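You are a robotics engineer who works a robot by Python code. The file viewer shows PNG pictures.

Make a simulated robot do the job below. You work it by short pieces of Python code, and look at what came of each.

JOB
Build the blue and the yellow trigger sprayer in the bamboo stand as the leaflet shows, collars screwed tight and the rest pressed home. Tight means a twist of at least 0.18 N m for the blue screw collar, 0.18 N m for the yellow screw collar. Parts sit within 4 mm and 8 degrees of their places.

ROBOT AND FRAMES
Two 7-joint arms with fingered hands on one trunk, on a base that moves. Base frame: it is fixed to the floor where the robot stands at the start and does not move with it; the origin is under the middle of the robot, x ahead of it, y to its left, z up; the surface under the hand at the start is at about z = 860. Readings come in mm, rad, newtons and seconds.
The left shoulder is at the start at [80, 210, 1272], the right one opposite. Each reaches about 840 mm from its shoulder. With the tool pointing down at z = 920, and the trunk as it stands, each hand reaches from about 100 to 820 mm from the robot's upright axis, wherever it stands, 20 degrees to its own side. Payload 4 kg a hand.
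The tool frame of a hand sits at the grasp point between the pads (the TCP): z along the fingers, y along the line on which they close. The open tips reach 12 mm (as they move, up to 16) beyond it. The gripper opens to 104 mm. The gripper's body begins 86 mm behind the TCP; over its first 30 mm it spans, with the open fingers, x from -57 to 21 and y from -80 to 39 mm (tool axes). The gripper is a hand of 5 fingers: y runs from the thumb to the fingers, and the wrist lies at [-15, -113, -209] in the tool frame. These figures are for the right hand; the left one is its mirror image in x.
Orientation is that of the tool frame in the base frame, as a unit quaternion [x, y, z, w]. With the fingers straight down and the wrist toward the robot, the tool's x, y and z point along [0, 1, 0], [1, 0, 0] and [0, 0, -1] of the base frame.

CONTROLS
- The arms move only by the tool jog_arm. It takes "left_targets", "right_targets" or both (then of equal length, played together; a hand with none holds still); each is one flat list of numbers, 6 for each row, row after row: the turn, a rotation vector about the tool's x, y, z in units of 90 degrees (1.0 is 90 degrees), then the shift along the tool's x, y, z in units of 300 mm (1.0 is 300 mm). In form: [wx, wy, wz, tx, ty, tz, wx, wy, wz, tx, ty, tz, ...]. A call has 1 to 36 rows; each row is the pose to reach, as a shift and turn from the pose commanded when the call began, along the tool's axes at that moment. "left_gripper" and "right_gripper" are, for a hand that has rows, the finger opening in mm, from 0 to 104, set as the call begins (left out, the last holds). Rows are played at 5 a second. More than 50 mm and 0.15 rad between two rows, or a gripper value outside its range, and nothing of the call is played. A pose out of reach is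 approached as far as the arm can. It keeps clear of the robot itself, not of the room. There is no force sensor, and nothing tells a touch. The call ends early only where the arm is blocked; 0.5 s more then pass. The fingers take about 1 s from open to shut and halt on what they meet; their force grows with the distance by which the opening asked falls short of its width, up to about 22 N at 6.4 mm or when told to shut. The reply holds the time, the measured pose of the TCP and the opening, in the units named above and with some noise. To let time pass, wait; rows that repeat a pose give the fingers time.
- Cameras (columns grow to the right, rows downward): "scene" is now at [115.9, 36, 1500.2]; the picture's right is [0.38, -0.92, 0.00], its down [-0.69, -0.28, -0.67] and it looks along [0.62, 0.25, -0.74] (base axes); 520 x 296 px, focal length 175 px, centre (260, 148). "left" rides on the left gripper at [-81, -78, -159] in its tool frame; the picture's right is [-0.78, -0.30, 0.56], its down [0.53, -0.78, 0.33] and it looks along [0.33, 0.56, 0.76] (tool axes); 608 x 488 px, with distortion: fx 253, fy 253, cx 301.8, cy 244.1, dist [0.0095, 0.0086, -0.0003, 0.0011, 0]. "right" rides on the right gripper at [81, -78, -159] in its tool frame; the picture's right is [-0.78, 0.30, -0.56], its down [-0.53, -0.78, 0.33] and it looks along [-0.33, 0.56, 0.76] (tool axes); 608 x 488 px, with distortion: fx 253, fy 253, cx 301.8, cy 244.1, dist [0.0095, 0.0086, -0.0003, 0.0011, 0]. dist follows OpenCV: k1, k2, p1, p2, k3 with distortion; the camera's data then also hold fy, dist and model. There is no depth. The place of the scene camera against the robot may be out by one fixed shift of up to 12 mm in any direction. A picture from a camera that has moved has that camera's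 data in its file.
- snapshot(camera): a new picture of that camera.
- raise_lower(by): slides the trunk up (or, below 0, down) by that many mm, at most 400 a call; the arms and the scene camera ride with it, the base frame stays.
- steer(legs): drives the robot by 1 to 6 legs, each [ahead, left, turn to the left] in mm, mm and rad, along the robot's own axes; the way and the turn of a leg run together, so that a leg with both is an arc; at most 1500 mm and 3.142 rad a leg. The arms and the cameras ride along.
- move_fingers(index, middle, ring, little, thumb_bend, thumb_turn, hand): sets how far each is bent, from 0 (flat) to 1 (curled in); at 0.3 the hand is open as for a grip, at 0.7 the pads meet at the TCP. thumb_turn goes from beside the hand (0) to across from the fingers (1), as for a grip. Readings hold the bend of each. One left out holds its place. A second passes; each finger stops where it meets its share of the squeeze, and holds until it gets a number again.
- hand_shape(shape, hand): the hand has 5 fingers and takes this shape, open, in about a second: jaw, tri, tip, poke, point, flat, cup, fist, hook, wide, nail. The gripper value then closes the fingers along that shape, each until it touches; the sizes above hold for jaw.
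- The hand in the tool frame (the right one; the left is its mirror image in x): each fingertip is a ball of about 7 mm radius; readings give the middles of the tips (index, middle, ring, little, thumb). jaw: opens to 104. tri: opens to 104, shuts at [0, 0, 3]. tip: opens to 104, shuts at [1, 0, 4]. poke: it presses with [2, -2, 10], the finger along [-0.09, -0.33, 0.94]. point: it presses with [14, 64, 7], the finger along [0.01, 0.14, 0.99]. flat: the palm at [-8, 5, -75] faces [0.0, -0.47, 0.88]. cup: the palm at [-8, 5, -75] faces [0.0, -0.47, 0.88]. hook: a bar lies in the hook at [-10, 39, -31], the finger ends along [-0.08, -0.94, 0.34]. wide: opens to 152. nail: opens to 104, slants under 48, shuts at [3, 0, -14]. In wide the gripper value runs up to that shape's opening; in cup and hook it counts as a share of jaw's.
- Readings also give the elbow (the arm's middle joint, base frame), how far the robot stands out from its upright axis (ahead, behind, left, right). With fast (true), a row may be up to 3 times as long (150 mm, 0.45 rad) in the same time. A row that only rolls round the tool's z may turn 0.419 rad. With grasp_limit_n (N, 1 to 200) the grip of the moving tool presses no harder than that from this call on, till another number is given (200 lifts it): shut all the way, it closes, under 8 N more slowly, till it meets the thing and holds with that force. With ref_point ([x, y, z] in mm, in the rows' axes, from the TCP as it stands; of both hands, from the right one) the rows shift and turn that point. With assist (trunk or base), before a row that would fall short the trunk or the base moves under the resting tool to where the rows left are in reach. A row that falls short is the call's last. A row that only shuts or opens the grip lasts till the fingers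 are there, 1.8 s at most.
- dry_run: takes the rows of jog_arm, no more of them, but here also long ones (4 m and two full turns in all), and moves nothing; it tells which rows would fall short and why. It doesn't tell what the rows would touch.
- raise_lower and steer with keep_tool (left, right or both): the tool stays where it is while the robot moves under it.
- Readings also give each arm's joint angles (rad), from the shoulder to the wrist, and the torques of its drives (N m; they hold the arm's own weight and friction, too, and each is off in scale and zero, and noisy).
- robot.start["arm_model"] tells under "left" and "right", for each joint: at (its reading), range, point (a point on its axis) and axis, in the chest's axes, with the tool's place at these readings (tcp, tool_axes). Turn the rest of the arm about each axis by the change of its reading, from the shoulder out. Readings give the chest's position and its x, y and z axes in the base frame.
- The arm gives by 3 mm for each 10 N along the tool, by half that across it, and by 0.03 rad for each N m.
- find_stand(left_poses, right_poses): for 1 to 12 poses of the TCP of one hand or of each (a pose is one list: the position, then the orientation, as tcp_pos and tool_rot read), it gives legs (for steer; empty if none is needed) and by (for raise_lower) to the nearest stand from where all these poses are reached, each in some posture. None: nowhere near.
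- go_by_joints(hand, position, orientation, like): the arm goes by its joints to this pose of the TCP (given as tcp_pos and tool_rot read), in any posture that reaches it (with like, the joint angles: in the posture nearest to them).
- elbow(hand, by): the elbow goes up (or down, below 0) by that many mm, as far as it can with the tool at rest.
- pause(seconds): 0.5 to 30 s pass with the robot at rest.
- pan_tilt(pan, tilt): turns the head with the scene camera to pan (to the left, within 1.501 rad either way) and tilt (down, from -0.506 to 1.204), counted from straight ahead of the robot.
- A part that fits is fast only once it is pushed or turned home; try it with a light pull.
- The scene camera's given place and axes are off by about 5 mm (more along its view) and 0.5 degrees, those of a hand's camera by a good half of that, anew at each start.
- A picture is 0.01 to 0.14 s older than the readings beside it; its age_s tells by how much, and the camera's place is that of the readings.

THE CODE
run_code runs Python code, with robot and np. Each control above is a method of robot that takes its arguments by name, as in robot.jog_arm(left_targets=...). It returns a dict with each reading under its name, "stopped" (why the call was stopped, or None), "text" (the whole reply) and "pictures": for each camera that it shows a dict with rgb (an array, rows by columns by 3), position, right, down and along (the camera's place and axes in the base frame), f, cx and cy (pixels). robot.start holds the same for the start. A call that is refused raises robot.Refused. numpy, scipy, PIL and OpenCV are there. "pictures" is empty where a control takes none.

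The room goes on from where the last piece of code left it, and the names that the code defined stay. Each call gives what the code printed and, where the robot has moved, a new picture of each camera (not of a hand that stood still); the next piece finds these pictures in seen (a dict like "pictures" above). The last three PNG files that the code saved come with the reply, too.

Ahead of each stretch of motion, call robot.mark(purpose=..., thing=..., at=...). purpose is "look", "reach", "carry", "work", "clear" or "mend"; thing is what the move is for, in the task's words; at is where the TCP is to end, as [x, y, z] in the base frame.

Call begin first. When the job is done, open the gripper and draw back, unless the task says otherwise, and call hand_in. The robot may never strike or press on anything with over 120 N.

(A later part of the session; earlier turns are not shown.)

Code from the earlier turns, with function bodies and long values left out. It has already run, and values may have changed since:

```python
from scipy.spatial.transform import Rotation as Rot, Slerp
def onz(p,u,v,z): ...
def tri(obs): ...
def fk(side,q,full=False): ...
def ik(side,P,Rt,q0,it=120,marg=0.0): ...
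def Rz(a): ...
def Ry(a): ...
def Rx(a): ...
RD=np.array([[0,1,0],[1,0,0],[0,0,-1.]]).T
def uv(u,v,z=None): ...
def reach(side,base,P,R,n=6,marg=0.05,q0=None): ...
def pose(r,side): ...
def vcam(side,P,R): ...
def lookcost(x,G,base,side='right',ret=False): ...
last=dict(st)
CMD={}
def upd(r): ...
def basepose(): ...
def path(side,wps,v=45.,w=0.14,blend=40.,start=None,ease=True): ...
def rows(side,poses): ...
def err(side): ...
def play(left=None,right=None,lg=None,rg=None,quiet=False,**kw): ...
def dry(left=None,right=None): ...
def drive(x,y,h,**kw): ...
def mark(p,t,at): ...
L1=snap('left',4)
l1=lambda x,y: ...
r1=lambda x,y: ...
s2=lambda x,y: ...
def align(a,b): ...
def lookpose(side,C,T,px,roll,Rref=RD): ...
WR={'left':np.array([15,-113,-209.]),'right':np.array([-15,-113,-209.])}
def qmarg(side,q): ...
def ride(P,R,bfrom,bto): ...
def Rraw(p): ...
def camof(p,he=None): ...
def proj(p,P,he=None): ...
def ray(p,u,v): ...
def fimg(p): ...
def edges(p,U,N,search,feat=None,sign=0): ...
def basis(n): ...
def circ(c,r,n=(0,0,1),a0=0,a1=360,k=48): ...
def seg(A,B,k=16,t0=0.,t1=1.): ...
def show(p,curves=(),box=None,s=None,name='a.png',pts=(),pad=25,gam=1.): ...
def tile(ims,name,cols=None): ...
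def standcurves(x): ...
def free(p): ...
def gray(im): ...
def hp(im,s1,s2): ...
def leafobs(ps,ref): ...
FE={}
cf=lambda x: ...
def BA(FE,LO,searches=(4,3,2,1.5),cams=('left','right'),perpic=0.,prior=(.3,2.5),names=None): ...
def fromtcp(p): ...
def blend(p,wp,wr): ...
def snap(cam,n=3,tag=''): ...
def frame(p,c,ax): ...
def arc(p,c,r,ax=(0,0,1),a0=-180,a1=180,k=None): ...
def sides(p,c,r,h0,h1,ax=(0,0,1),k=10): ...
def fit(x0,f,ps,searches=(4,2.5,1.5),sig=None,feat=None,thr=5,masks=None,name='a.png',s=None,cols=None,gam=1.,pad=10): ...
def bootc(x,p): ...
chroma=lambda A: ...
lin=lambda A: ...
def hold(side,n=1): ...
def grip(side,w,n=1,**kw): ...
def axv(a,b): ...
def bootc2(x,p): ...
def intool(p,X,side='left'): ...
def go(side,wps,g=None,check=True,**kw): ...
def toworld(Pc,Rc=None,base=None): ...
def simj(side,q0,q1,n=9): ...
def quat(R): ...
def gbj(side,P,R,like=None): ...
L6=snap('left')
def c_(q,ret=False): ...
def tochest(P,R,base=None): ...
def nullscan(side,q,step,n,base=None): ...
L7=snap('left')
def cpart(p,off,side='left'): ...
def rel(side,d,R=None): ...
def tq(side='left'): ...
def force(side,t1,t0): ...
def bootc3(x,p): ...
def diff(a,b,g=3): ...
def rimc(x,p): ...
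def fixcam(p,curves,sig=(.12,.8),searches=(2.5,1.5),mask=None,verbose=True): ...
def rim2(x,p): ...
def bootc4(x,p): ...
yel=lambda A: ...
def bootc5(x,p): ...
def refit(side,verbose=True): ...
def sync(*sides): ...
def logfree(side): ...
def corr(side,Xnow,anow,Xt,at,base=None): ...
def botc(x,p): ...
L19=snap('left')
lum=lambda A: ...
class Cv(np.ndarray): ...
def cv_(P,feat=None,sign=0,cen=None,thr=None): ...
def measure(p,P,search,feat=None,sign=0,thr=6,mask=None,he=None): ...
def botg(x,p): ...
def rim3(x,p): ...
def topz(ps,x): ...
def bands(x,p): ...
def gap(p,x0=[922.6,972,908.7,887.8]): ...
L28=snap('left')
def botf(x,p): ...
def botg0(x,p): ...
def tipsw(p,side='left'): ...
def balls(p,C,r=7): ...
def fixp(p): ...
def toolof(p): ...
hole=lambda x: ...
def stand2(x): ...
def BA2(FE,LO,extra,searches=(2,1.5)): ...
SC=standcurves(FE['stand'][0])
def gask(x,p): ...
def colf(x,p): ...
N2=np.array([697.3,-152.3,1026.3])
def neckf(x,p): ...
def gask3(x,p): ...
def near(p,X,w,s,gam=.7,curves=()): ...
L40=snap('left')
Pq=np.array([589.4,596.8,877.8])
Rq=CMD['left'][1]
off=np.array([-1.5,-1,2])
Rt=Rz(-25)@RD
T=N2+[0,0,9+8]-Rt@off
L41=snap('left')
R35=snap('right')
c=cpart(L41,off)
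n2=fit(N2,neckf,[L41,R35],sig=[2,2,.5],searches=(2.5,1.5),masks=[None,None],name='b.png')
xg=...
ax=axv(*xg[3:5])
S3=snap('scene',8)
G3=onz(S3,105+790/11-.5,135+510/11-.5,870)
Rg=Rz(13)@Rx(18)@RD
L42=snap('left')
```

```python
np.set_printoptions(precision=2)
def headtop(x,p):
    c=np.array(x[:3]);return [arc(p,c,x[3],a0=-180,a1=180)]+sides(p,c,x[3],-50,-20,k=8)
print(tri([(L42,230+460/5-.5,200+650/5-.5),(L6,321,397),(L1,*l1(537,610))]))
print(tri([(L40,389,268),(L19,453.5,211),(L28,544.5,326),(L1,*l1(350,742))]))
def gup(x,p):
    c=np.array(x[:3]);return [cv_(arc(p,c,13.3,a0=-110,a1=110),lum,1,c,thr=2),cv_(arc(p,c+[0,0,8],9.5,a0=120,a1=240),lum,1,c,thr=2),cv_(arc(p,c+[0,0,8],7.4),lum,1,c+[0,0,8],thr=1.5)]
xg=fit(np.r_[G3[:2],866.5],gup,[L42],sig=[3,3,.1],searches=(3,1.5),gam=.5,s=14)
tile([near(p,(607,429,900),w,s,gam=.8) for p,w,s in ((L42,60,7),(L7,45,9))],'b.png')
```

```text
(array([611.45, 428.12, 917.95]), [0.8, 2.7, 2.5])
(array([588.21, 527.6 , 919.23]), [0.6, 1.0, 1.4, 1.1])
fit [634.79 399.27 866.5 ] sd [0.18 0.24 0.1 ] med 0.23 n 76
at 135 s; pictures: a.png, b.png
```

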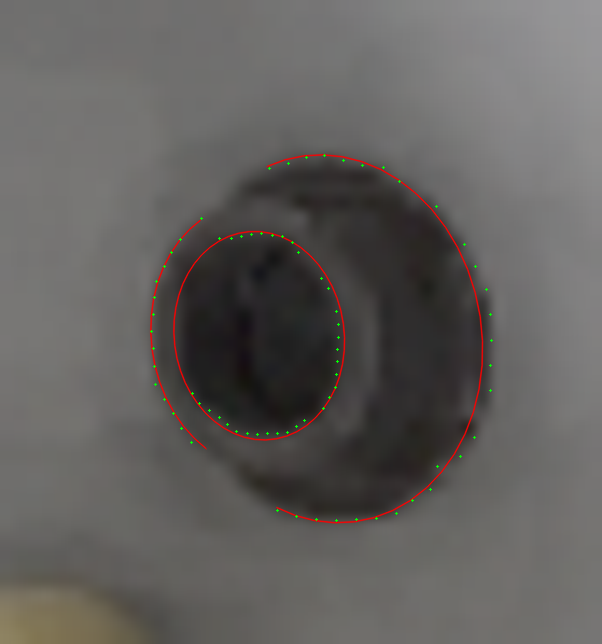

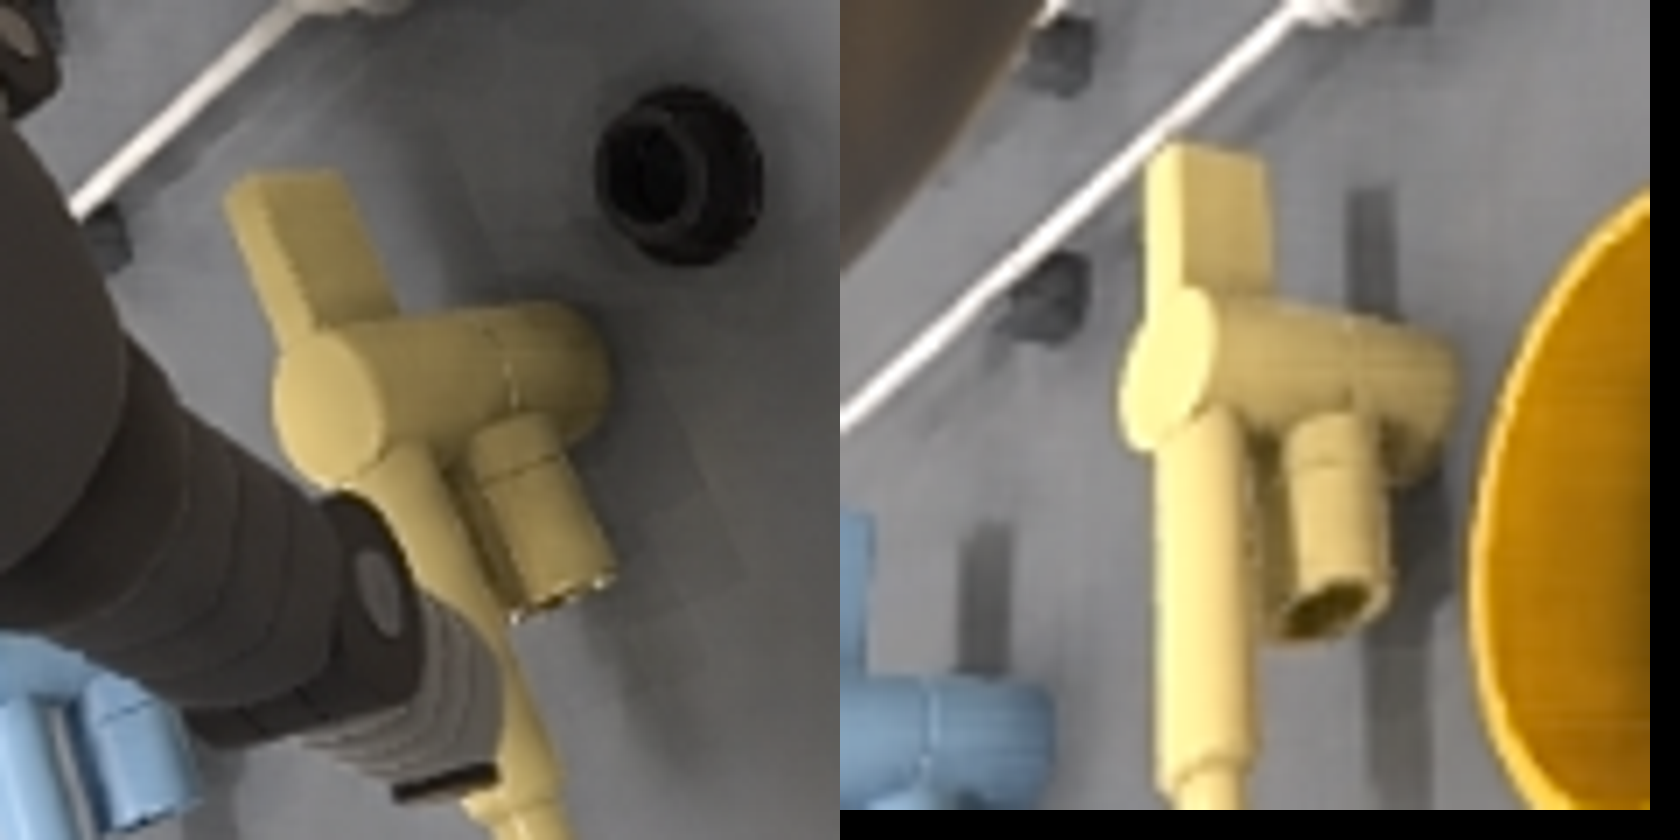

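```python
np.set_printoptions(precision=1)
Rg=Rz(13)@Rx(22)@RD;G3=np.r_[xg[:2],873.0];Pg=G3-Rg@[0,0,3.5]
play(left=path('left',[(Pg+[1,-5,72],Rg,8)]),lg=34);print(last['left_fingertips'])
go('left',[(Pg+[0,-1,20],None,20),(Pg+[0,0,1],None,8)],blend=5);logfree('left')
L43=snap('left');print(last['left_fingertips'])
TR_=[cv_(circ(FE[n][0][:3],FE[n][0][3]),lum,1,FE[n][0][:3]) for n in('ycol','bcol')]
print(toolof(L43)[0]-Pg);fixcam(L43,TR_);print(toolof(L43)[0]-Pg)
xg2=fit(xg,gup,[L43],sig=[3,3,.1],searches=(3,1.5),gam=.5,s=10,pad=30,masks=[None])
P_,R_=toolof(L43);print('sleeve in tool',R_.T@(np.r_[xg2[:2],873]-P_))
```

```text
left at [636.  391.8 949.9] err [-0.1 -1.2  1.7] [-0.  -0.  -0.1] open 33.8
[[0.7, 23.6, 3.5], [9.1, -4.0, -46.9], [25.5, -6.8, -55.1], [35.9, -8.7, -60.7], [0.2, -25.4, 3.1]]
left at [634.9 397.9 878.2] err [-0.2 -0.1  1. ] [-0.1  0.1 -0.2] open 33.5
[[0.7, 23.6, 3.5], [9.1, -4.0, -46.9], [25.5, -6.8, -55.1], [35.8, -8.0, -63.4], [0.2, -25.4, 3.1]]
[-0.8  0.   2.3]
fixcam 85 shift [0.21, 0.04, -0.34] rot [-0.04, 0.0, -0.02] med 0.11 95
[-0.7  0.1  2. ]
fit [635.6 400.1 866.5] sd [0.2 0.3 0.1] med 0.19 n 59
sleeve in tool [-0.4  1.7  5.5]
at 139 s; pictures: scene, left, a.png
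```

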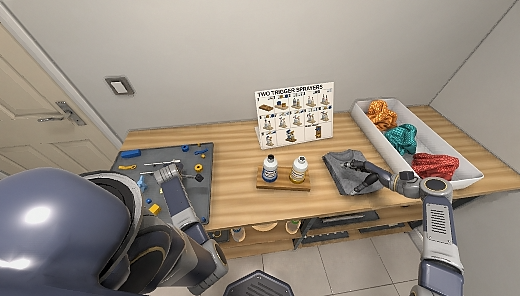

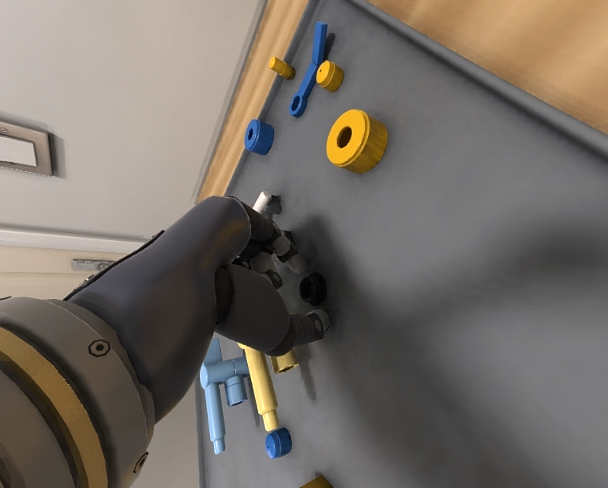

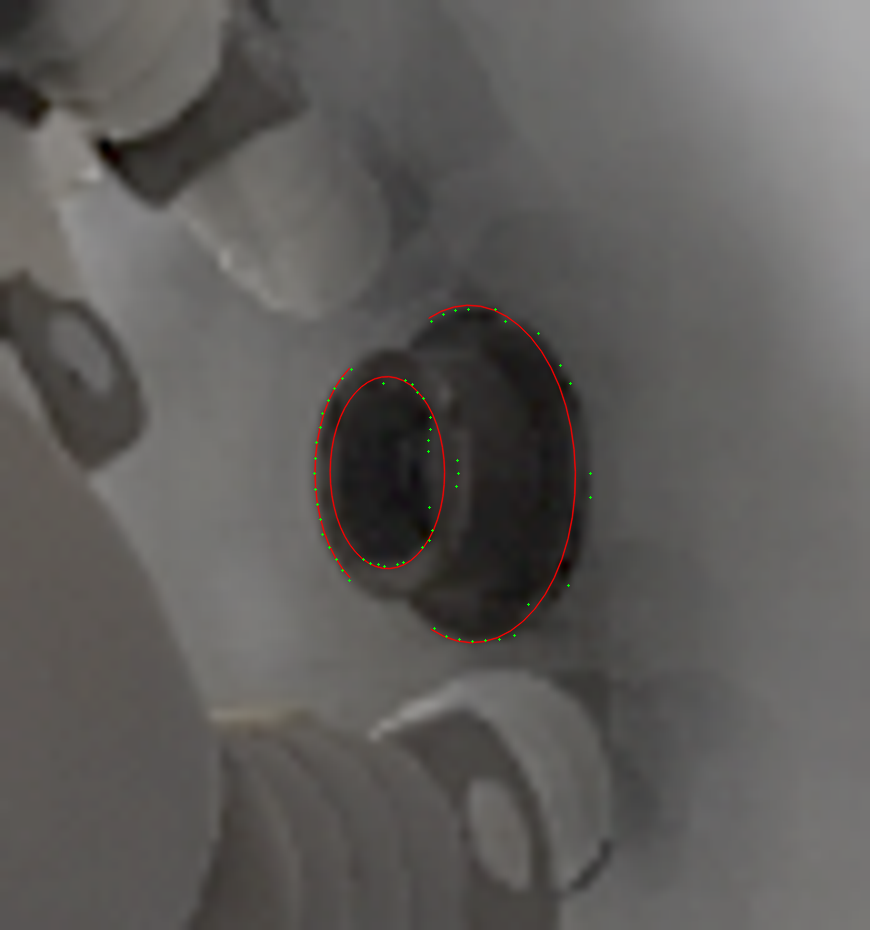

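```python
t0_=tq()
play(left=[rel('left',Rg@[-.2,1.2,0]+[0,.5,-2.2])]);print('F',force('left',tq(),t0_))
grip('left',0,grasp_limit_n=4)
L44=snap('left');print(toolof(L44)[0]-Pg)
go('left',[rel('left',(0,-3,25))+(10,)]);print(last['left_fingertips'])
L45=snap('left')
tile([show(p,box=(260,235,370,345),s=7,name=None,gam=.5) for p in (L44,L45)],'a.png')
```

```text
left at [635.9 399.  877.5] err [-0.3  0.4  2.4] [ 0.1  0.1 -0.1] open 35.7
F [ 1.1  1.1 -3.5]
left at [637.4 398.5 878.3] err [ 1.2 -0.1  3.2] [ 0.2 -0.2 -0.2] open 26.1
tips [[0.4, 20.0, 4.0], [9.1, -4.0, -46.9], [25.5, -6.8, -55.1], [35.8, -8.0, -63.4], [0.5, -20.1, 2.9]]
[1.8 0.1 1.5]
left at [636.9 394.9 900.5] err [ 0.7 -0.7  0.4] [-0.  -0.  -0.1] open 12.6
[[-0.4, 14.3, 4.6], [9.0, -3.0, -53.9], [24.7, -6.1, -61.5], [36.2, -7.6, -67.2], [0.0, -15.9, 3.0]]
at 141 s; pictures: scene, left, a.png
```

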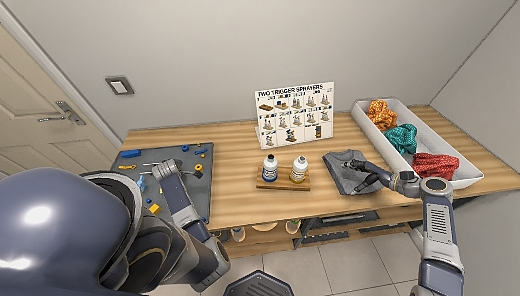

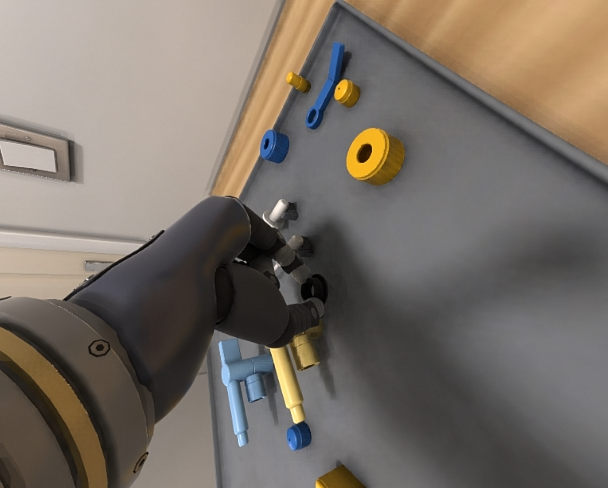

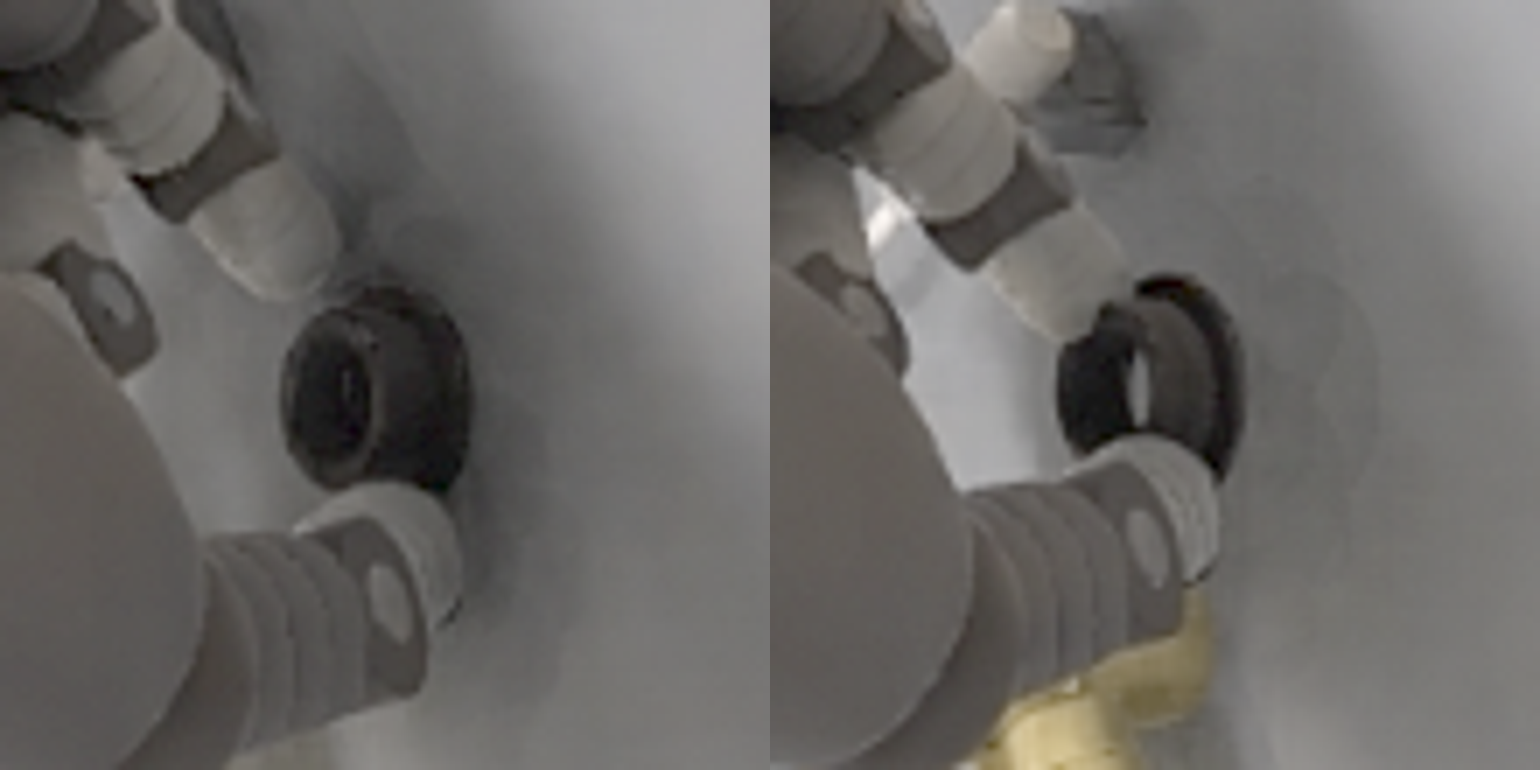

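```python
np.set_printoptions(precision=2)
def gup2(x,p):
    c=np.array(x[:3]);ax=axv(x[3],x[4])   # c: flange face, ax toward the sleeve end
    return [cv_(arc(p,c,13.3,ax,-55,95),lum,1,c,thr=2),cv_(arc(p,c+ax*9,9.5,ax,130,230),lum,1,c,thr=2),cv_(arc(p,c+ax*9,7.4,ax,-50,50),lum,-1,c+ax*9,thr=2),cv_(arc(p,c,7.4,ax,140,220),lum,-1,c,thr=2)]
P_,R_=toolof(L45)
xh=fit(np.r_[P_+R_@[0,0,3.5]-[0,0,9],0,0],gup2,[L45],sig=[2,2,1.5,8,8],searches=(2.5,1.5),gam=.5,s=14,pad=16,masks=[None])
gin=R_.T@(xh[:3]-P_);gax=-R_.T@axv(*xh[3:5]);print('flange face in tool',gin,'axis',gax,'sleeve end',gin-9*gax)
def fromzy(z,y):
    z=np.array(z,float);z/=np.linalg.norm(z);y=np.array(y,float);y-=z*(y@z);y/=np.linalg.norm(y);return np.c_[np.cross(y,z),y,z]
Ch=np.array([560,120,1030.]);g=np.array([0,-np.cos(np.radians(10)),np.sin(np.radians(10))])
RL=fromzy(g,[.75,0,-.66])@fromzy(gax,[0,1,0]).T;PL=Ch-RL@gin
RR=fromzy(-g,[.66,0,.75]);PR=Ch-RR@[0,0,3.5+30]
print(PL,RL[:,2],PL+RL@WR['left'],PR,PR+RR@WR['right'])
pl=path('left',[rel('left',(-10,-25,60)),(PL,RL)],v=35,w=.13)
pr=path('right',[((560,-260,1020),Slerp([0,1],Rot.from_matrix([CMD['right'][1],RR]))(.4).as_matrix()),((545,-60,1040),RR),(PR,RR)])
print(len(pl),len(pr));n=max(len(pl),len(pr));dry(left=pl+[pl[-1]]*(n-len(pl)),right=pr+[pr[-1]]*(n-len(pr)));
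```

```text
fit [635.7  395.32 887.19  -0.3   -0.02] sd [0.64 1.64 1.34 2.02 1.24] med 0.13 n 50
flange face in tool [-4.14 -0.32 12.12] axis [-0.38  0.    0.93] sleeve end [-0.75 -0.36  3.78]
[ 560.76  132.64 1028.07] [-0.25 -0.96 -0.12] [ 518.47  350.69 1113.75] [ 560.     87.01 1035.82] [ 495.89 -135.18  979.29]
17 12
every row is in reach
left fingertips at the last pose, as now bent (base frame): [[571.0, 126.0, 1019.0], [567.0, 186.0, 1029.0], [556.0, 198.0, 1020.0], [551.0, 207.0, 1013.0], [548.0, 131.0, 1038.0]]
right fingertips at the last pose, as now bent (base frame): [[594.0, 100.0, 1081.0], [608.0, 99.0, 1071.0], [620.0, 93.0, 1060.0], [630.0, 72.0, 1053.0], [521.0, 83.0, 992.0]]
at 141 s; pictures: scene, a.png
```

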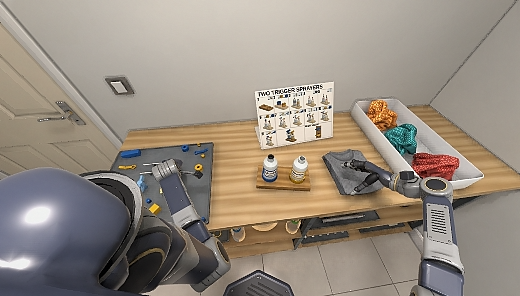

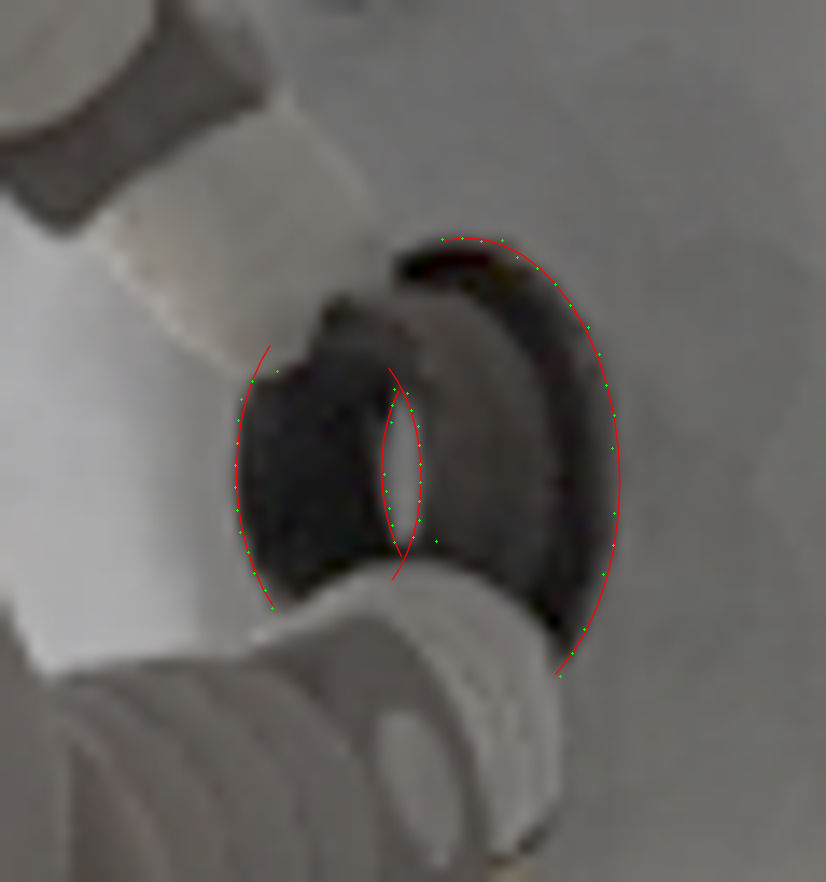

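```python
np.set_printoptions(precision=1)
mark('mend','gasket',PR)
upd(robot.hand_shape(shape='tri',hand='right'))
play(right=pr,rg=42);logfree('right')
L46=snap('left');print(last['left_fingertips'],last['right_fingertips'],last['right_joint angles'],last['right_elbow'])
tile([show(p,box=(280,255,350,325),s=8,name=None,gam=.5) for p in (L45,L46,diff(L45,L46))],'a.png')
```

```text
right at [ 560.8   88.7 1036.2] err [0.8 1.7 0.4] [-0.2 -0.  -0.3] open 42.5
[[-0.7, 13.0, 3.9], [9.0, -3.0, -54.5], [24.6, -6.0, -62.7], [37.2, -6.9, -68.6], [0.0, -15.9, 3.0]] [[9.5, 28.0, 3.3], [-7.9, 27.5, 3.9], [-24.8, -6.8, -55.0], [-37.1, -8.4, -62.4], [0.5, -28.7, 2.9]] [-0.223, 0.321, -0.62, 0.963, 2.496, -0.922, -1.557] [239.1, -266.8, 1059.6]
at 146 s; pictures: scene, right, a.png
```

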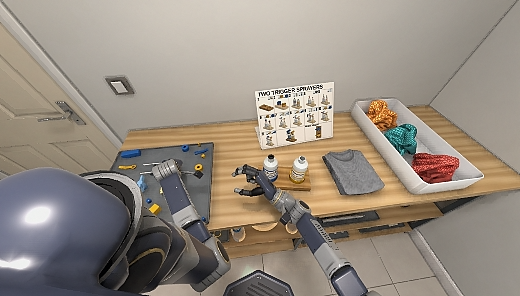

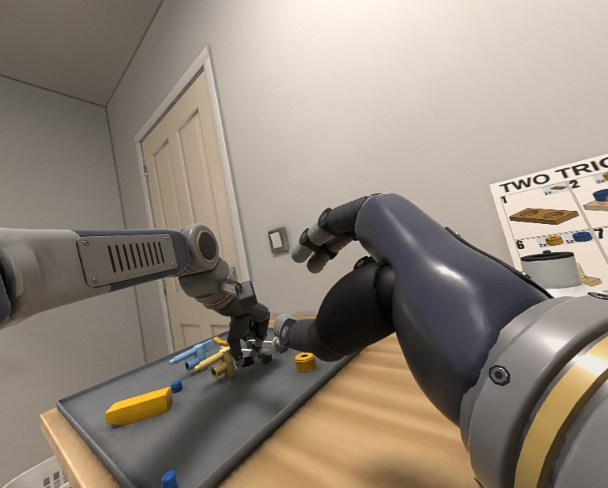

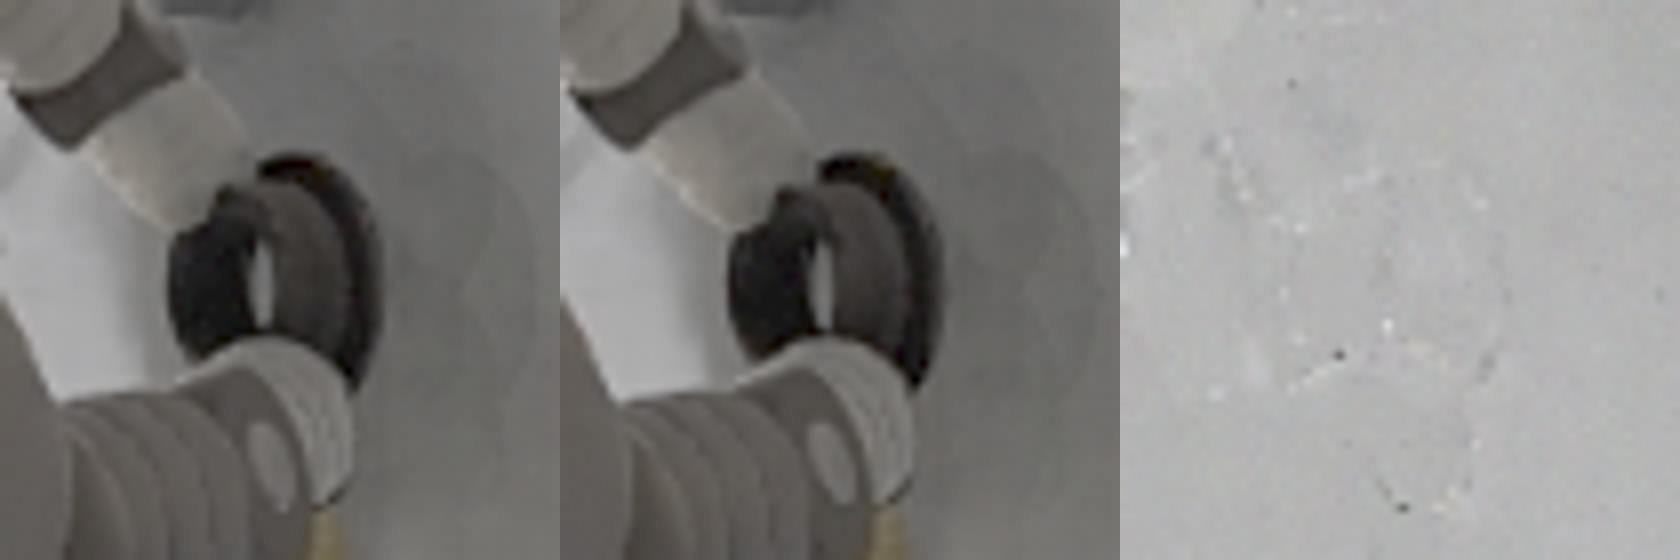

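```python
mark('mend','gasket',PL)
go('left',[rel('left',(-10,-25,60)),(PL-g*45,RL),(PL,RL,20)],v=35,w=.13,blend=20);logfree('left')
L47=snap('left');R36=snap('right');print(last['left_fingertips'],last['left_joint angles'])
P_,R_=toolof(L47);c=P_+R_@gin;a_=-R_@gax
def gcur(c,a): return [circ(c,13.3,a),circ(c+a*9,9.5,a)]
tile([near(p,c,50,8,curves=gcur(c,a_),gam=.6) for p in (L47,R36)],'a.png')
```

```text
left at [ 560.5  132.3 1028.7] err [-0.3 -0.3  0.6] [ 0.1 -0.1  0.1] open 11.8
[[-0.7, 13.0, 3.9], [9.0, -3.0, -54.5], [24.6, -6.0, -62.7], [37.2, -6.9, -68.6], [0.0, -15.9, 3.0]] [0.241, 1.363, 2.297, 1.606, -1.15, -1.937, -0.941]
at 150 s; pictures: scene, left, a.png
```

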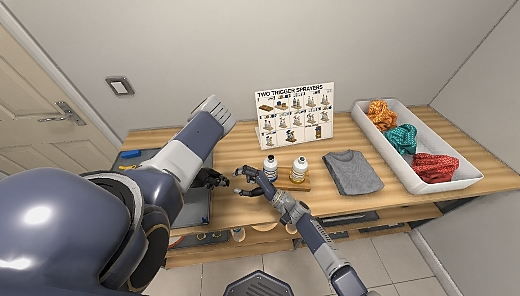

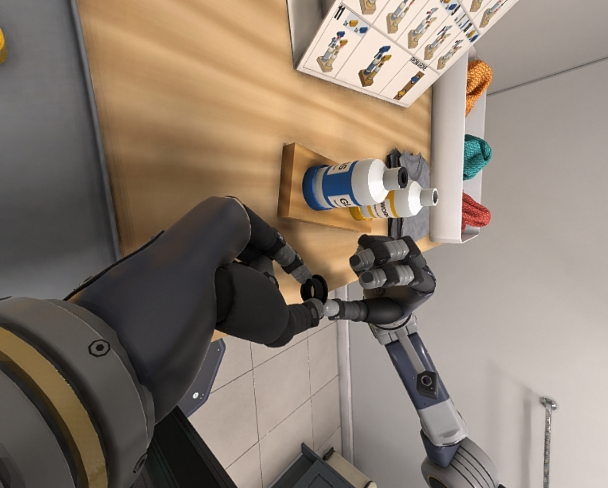

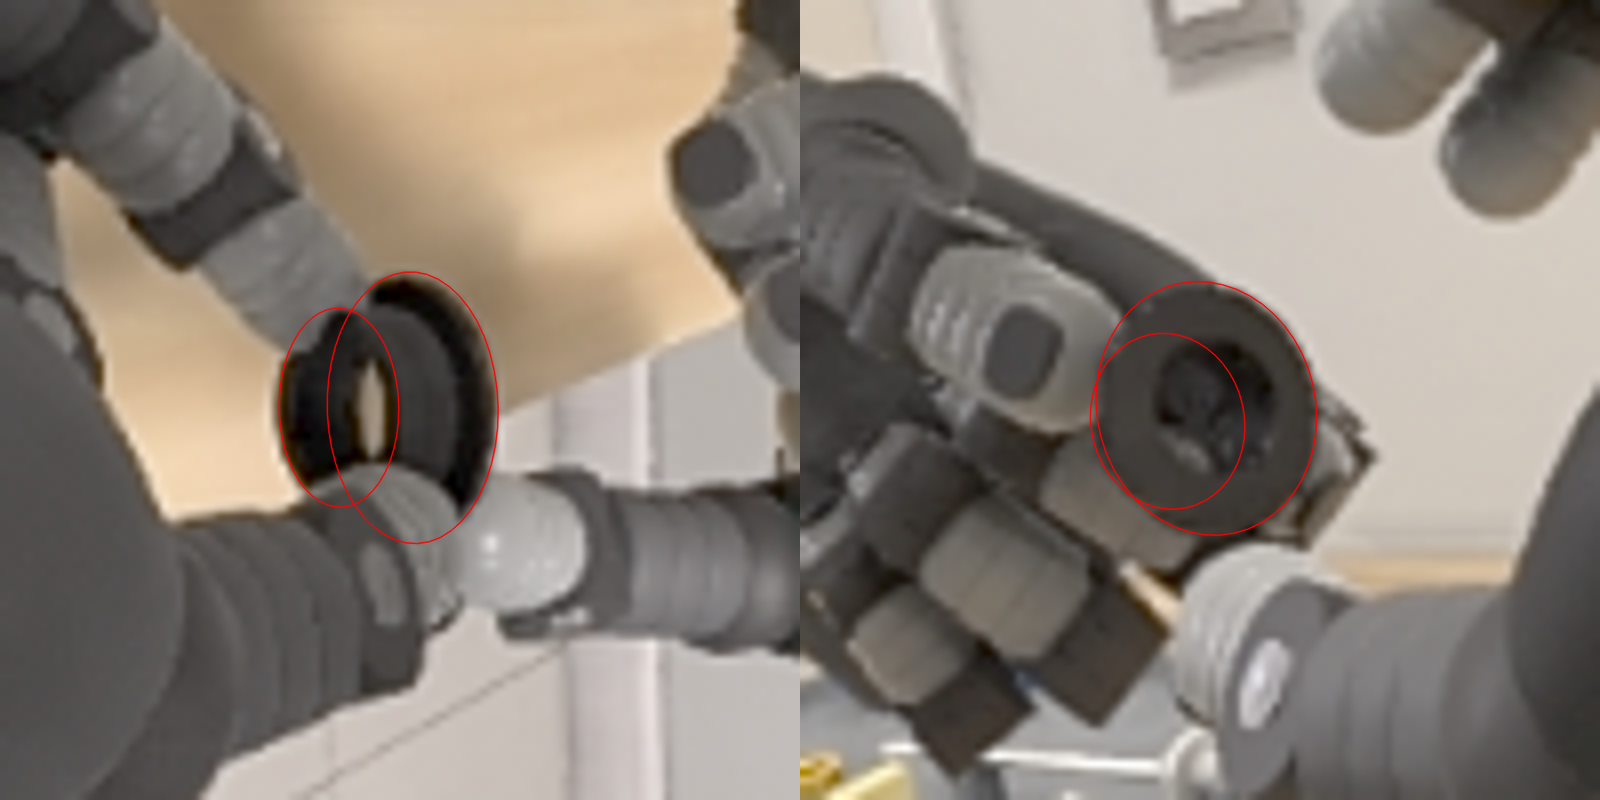

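```python
np.set_printoptions(precision=2)
def gh(x,p):
    if p['cam']=='left': return gup2(x,p)
    c=np.array(x[:3]);ax=axv(x[3],x[4]);return [arc(p,c,13.3,ax),cv_(arc(p,c,7.4,ax),lum,1,c,thr=2)]
def ghw(x,p):
    c=np.array(x[:3]);ax=Rot.from_rotvec(np.radians(x[3])*basis(a_)[0]+np.radians(x[4])*basis(a_)[1]).apply(a_)
    if p['cam']=='left': return [cv_(arc(p,c,13.3,ax,-20,95),lum,1,c,thr=2),cv_(arc(p,c+ax*9,9.5,ax,130,230),lum,1,c,thr=2),cv_(arc(p,c+ax*9,7.4,ax,-40,40),lum,-1,c+ax*9,thr=2),cv_(arc(p,c,7.4,ax,145,215),lum,-1,c,thr=2)]
    return [arc(p,c,13.3,ax),cv_(arc(p,c,7.4,ax),lum,1,c,thr=2)]
xh=fit(np.r_[c,0,0],ghw,[L47,R36],sig=[2,2,2,5,5],searches=(2,1.5),gam=.5,s=12,masks=[None,None],name=None)
Pr,Rr_=toolof(R36);fin=Rr_.T@(xh[:3]-Pr);print('face in right tool',fin,'axis',Rr_.T@a_,Pr-CMD['right'][0])
d=Rr_@(fin-[0,-1.5,1.6]);P0=CMD['right'][0]+(Pr-CMD['right'][0])*.4
play(right=[(P0+d*f,CMD['right'][1]) for f in (.15,.4,.65,.85,.95,1)],rg=38);logfree('right')
L48=snap('left');R37=snap('right');print(last['right_fingertips'])
xh2=fit(xh,ghw,[L48,R37],sig=[2,2,2,5,5],searches=(2,1.5),gam=.5,s=9,masks=[None,None],pad=28)
Pr,Rr_=toolof(R37);fin=Rr_.T@(xh2[:3]-Pr);print('face in right tool',fin)
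```

```text
fit [ 559.7   118.79 1030.2    -0.22   -0.95] sd [0.23 0.25 0.13 0.99 1.47] med 0.2 n 113
face in right tool [ 0.54 -1.1  30.84] axis [ 0.01 -0.    1.  ] [-0.2   0.54  0.26]
right at [ 560.8  117.9 1032.1] err [-0.01  0.82  0.67] [-0.14 -0.03 -0.14] open 36.6
[[8.9, 26.5, 3.7], [-9.0, 26.9, 4.0], [-25.0, -6.8, -55.7], [-36.2, -8.2, -62.1], [-0.3, -26.7, 3.2]]
fit [ 558.45  117.67 1029.88   -1.22   -0.2 ] sd [0.3  0.34 0.19 1.22 1.41] med 0.28 n 111
face in right tool [ 1.38 -1.93  0.39]
at 152 s; pictures: scene, right, a.png
```

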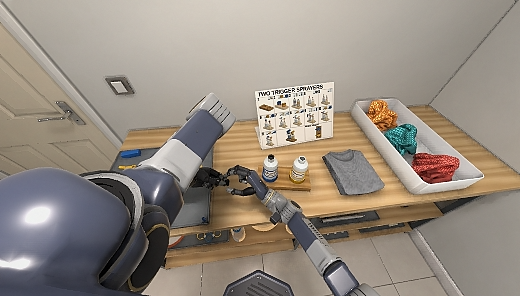

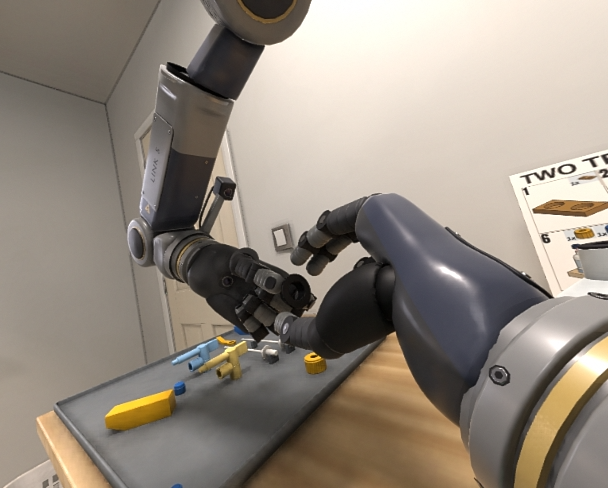

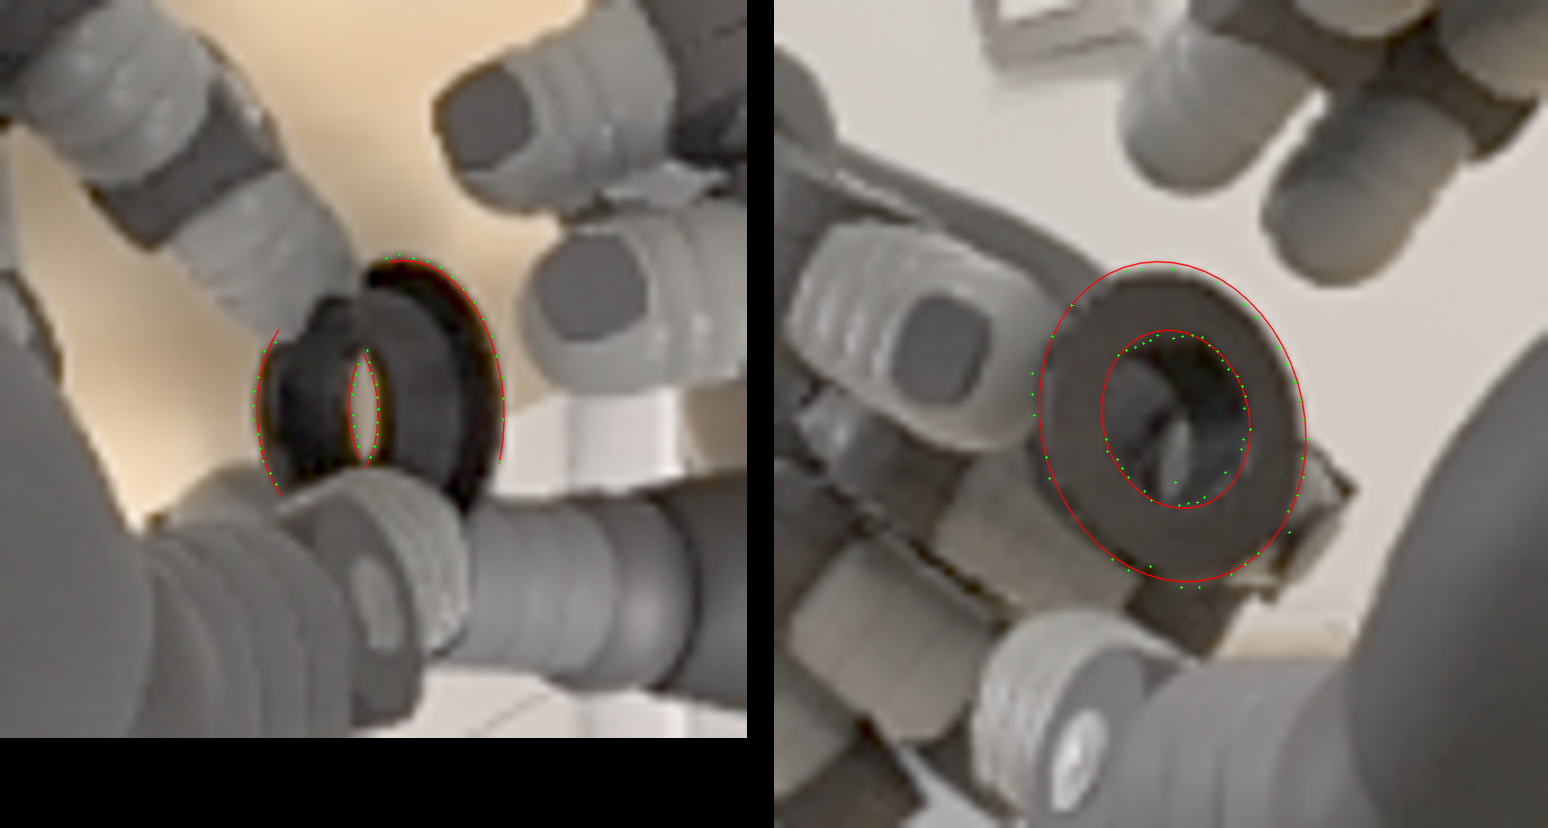

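```python
np.set_printoptions(precision=1)
play(right=[rel('right',Rr_@[1,-.3,-1.0])])
grip('right',0,grasp_limit_n=6)
L49=snap('left');R38=snap('right')
tile([near(p,xh2[:3],45,9,gam=.6) for p in (L49,R38)],'a.png')
```

```text
right at [ 559.8  118.1 1031.3] err [-0.2  1.5 -0.9] [-0.1 -0.  -0.1] open 36.6
right at [ 559.8  118.  1031.2] err [-0.2  1.4 -1. ] [-0.1 -0.  -0.1] open 18.7
tips [[9.1, 16.1, 4.3], [-8.7, 15.9, 3.9], [-23.4, -7.0, -60.1], [-35.6, -8.2, -66.3], [-0.1, -17.6, 2.8]]
at 154 s; pictures: scene, right, a.png
```

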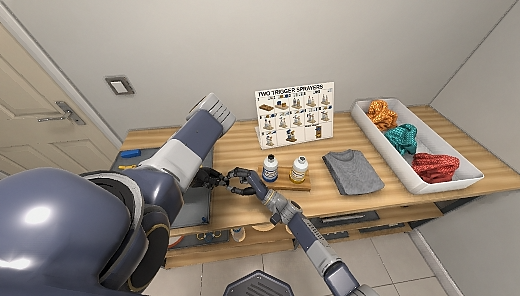

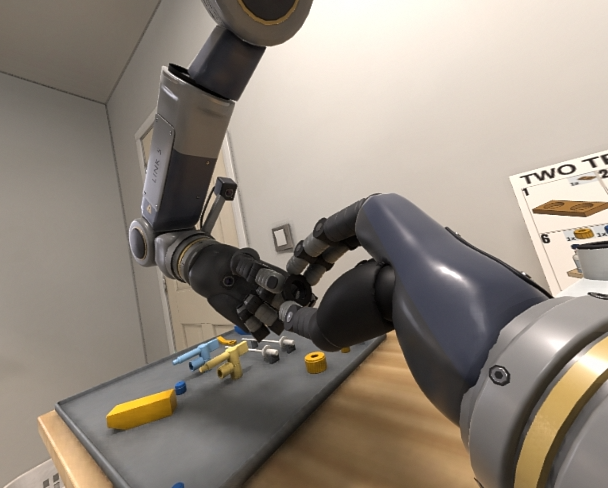

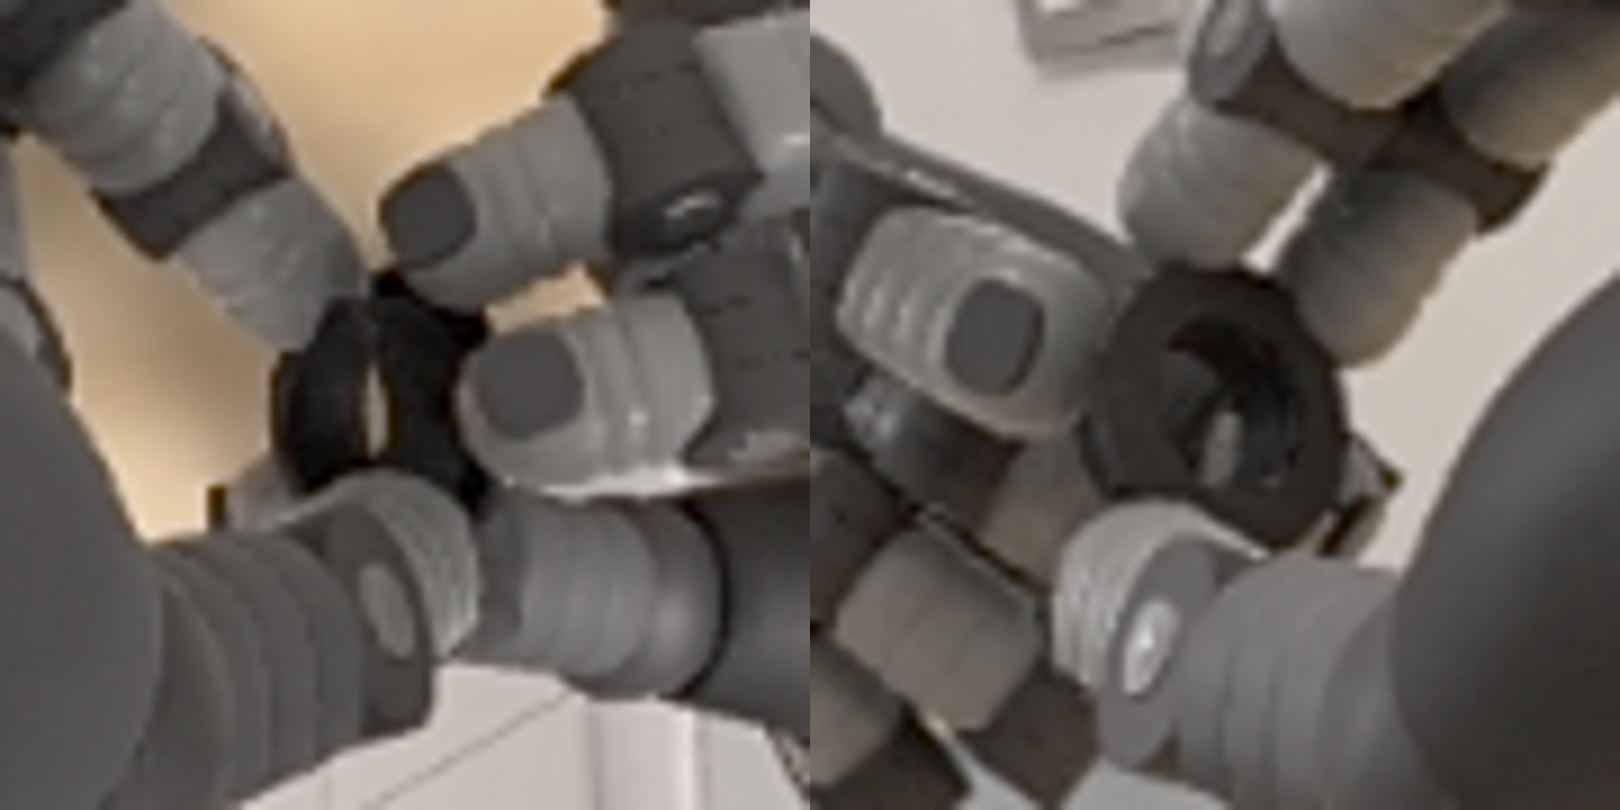

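```python
grip('left',40)
go('left',[rel('left',-g*55)+(25,)]);logfree('left')
R39=snap('right');print(last['right_fingertips'],last['right_opening']);assert last['right_opening']>14
Rt=Rz(50)@RD;off=np.array([0,-1,1.5]);N2=np.array([697.6,-152.7,1026.3]);T=N2+[0,0,17]-Rt@off
mark('mend','gasket',N2+[0,0,6])
pr=path('right',[((560,20,1075),Slerp([0,1],Rot.from_matrix([CMD['right'][1],Rt]))(.35).as_matrix()),((640,-150,1085),Rt),(T+[0,0,20],Rt,25),(T,Rt,12)],v=35,w=.13,blend=25)
dry(right=pr)
tile([show(p,box=(240,240,350,350),s=7,name=None,gam=.6) for p in (R38,R39)],'a.png')
```

```text
left at [ 560.6  131.2 1029.6] err [-0.1 -1.5  1.4] [ 0.2 -0.   0. ] open 38.6
tips [[-0.7, 26.5, 4.6], [9.4, -4.4, -47.6], [25.6, -6.8, -56.3], [36.4, -7.0, -62.0], [0.0, -27.9, 3.2]]
left at [ 560.7  187.6 1017.6] err [ 0.   0.7 -1. ] [-0.  -0.1  0. ] open 38.6
[[9.1, 16.1, 4.3], [-7.9, 15.9, 3.9], [-25.2, -5.3, -62.9], [-37.1, -6.0, -69.1], [1.2, -19.7, 2.8]] 19.3
every row is in reach
right fingertips at the last pose, as now bent (base frame): [[701.0, -133.0, 1041.0], [714.0, -144.0, 1041.0], [714.0, -171.0, 1108.0], [722.0, -180.0, 1114.0], [685.0, -165.0, 1042.0]]
at 157 s; pictures: scene, left, a.png
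```

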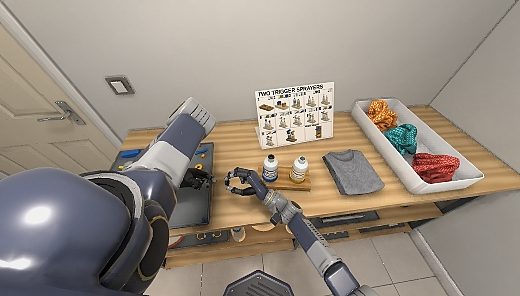

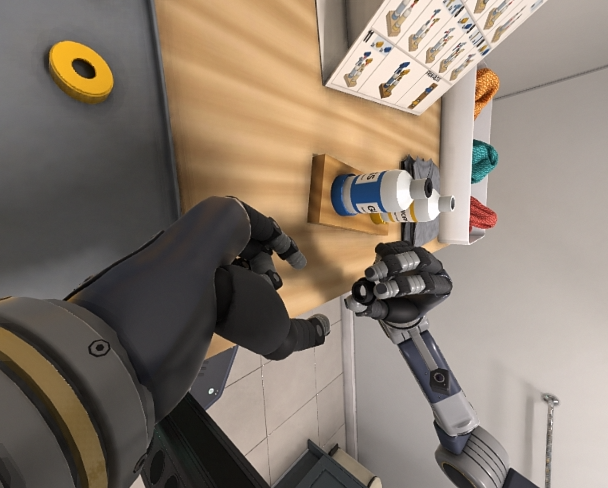

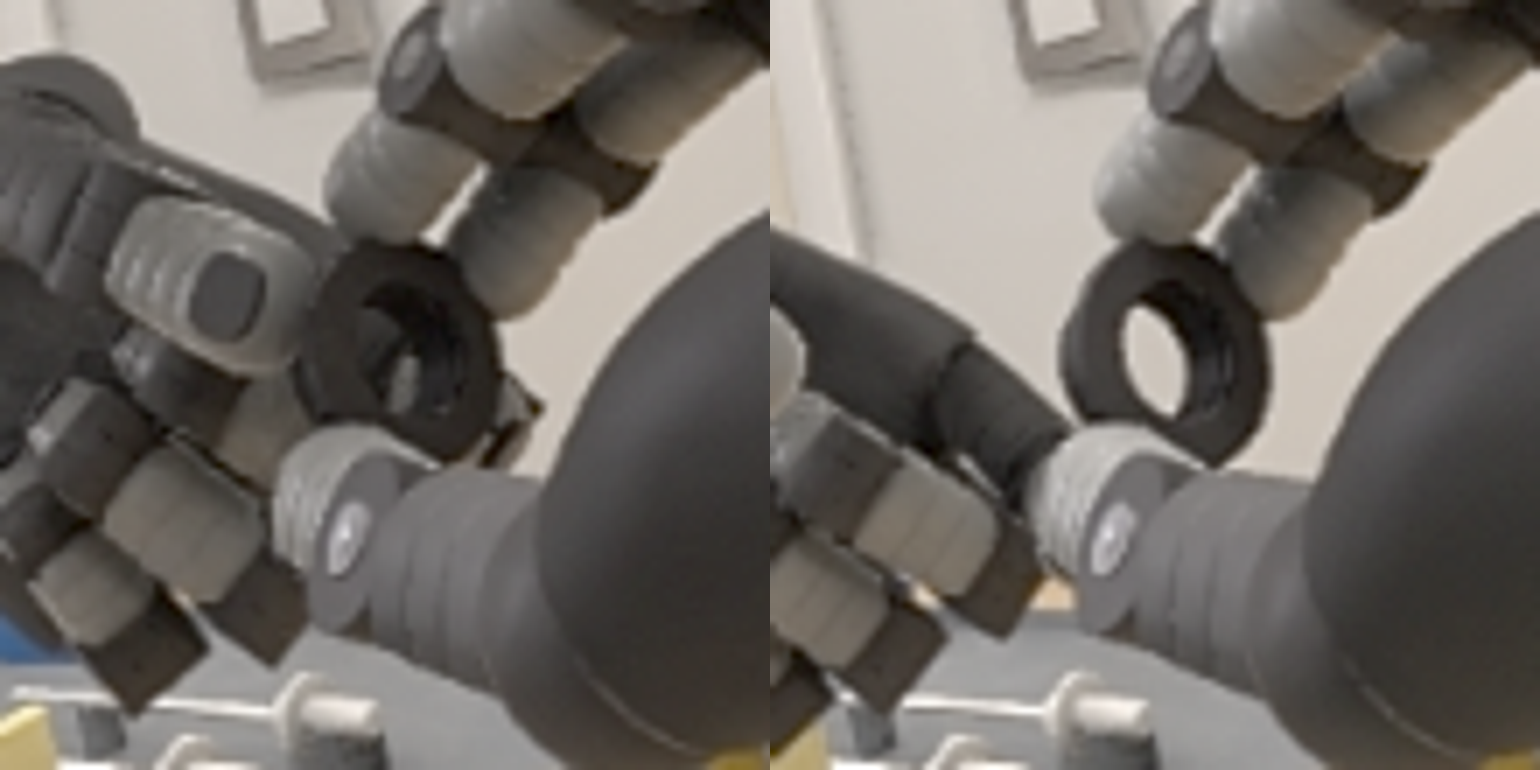

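```python
play(right=pr);logfree('right')
L50=snap('left');R40=snap('right');print(last['right_fingertips'],last['right_joint angles'])
fixcam(L50,SC[2:],sig=(.06,.6));fixcam(R40,SC[2:],sig=(.06,.6))
P_,R_=toolof(R40);c=P_+R_@off
tile([near(p,c-[0,0,8],w,s,curves=[circ(c,13.3),circ(N2,14)],gam=.6) for p,w,s in ((R40,40,9),(L50,25,14))],'a.png')
```

```text
right at [ 698.3 -151.4 1043.8] err [ 0.1  0.5 -1. ] [0.  0.  0.4] open 18.6
[[9.1, 16.1, 4.3], [-7.9, 15.9, 3.9], [-25.0, -4.3, -64.9], [-36.9, -4.9, -69.3], [0.2, -18.2, 3.2]] [0.147, 0.976, -0.901, 1.129, 1.04, -1.227, -0.522]
fixcam 96 shift [0.05, -0.4, 0.22] rot [0.0, 0.02, -0.01] med 0.11 68
fixcam 97 shift [-0.91, -0.11, 0.26] rot [-0.02, -0.01, 0.05] med 0.17 61
at 160 s; pictures: scene, right, a.png
```

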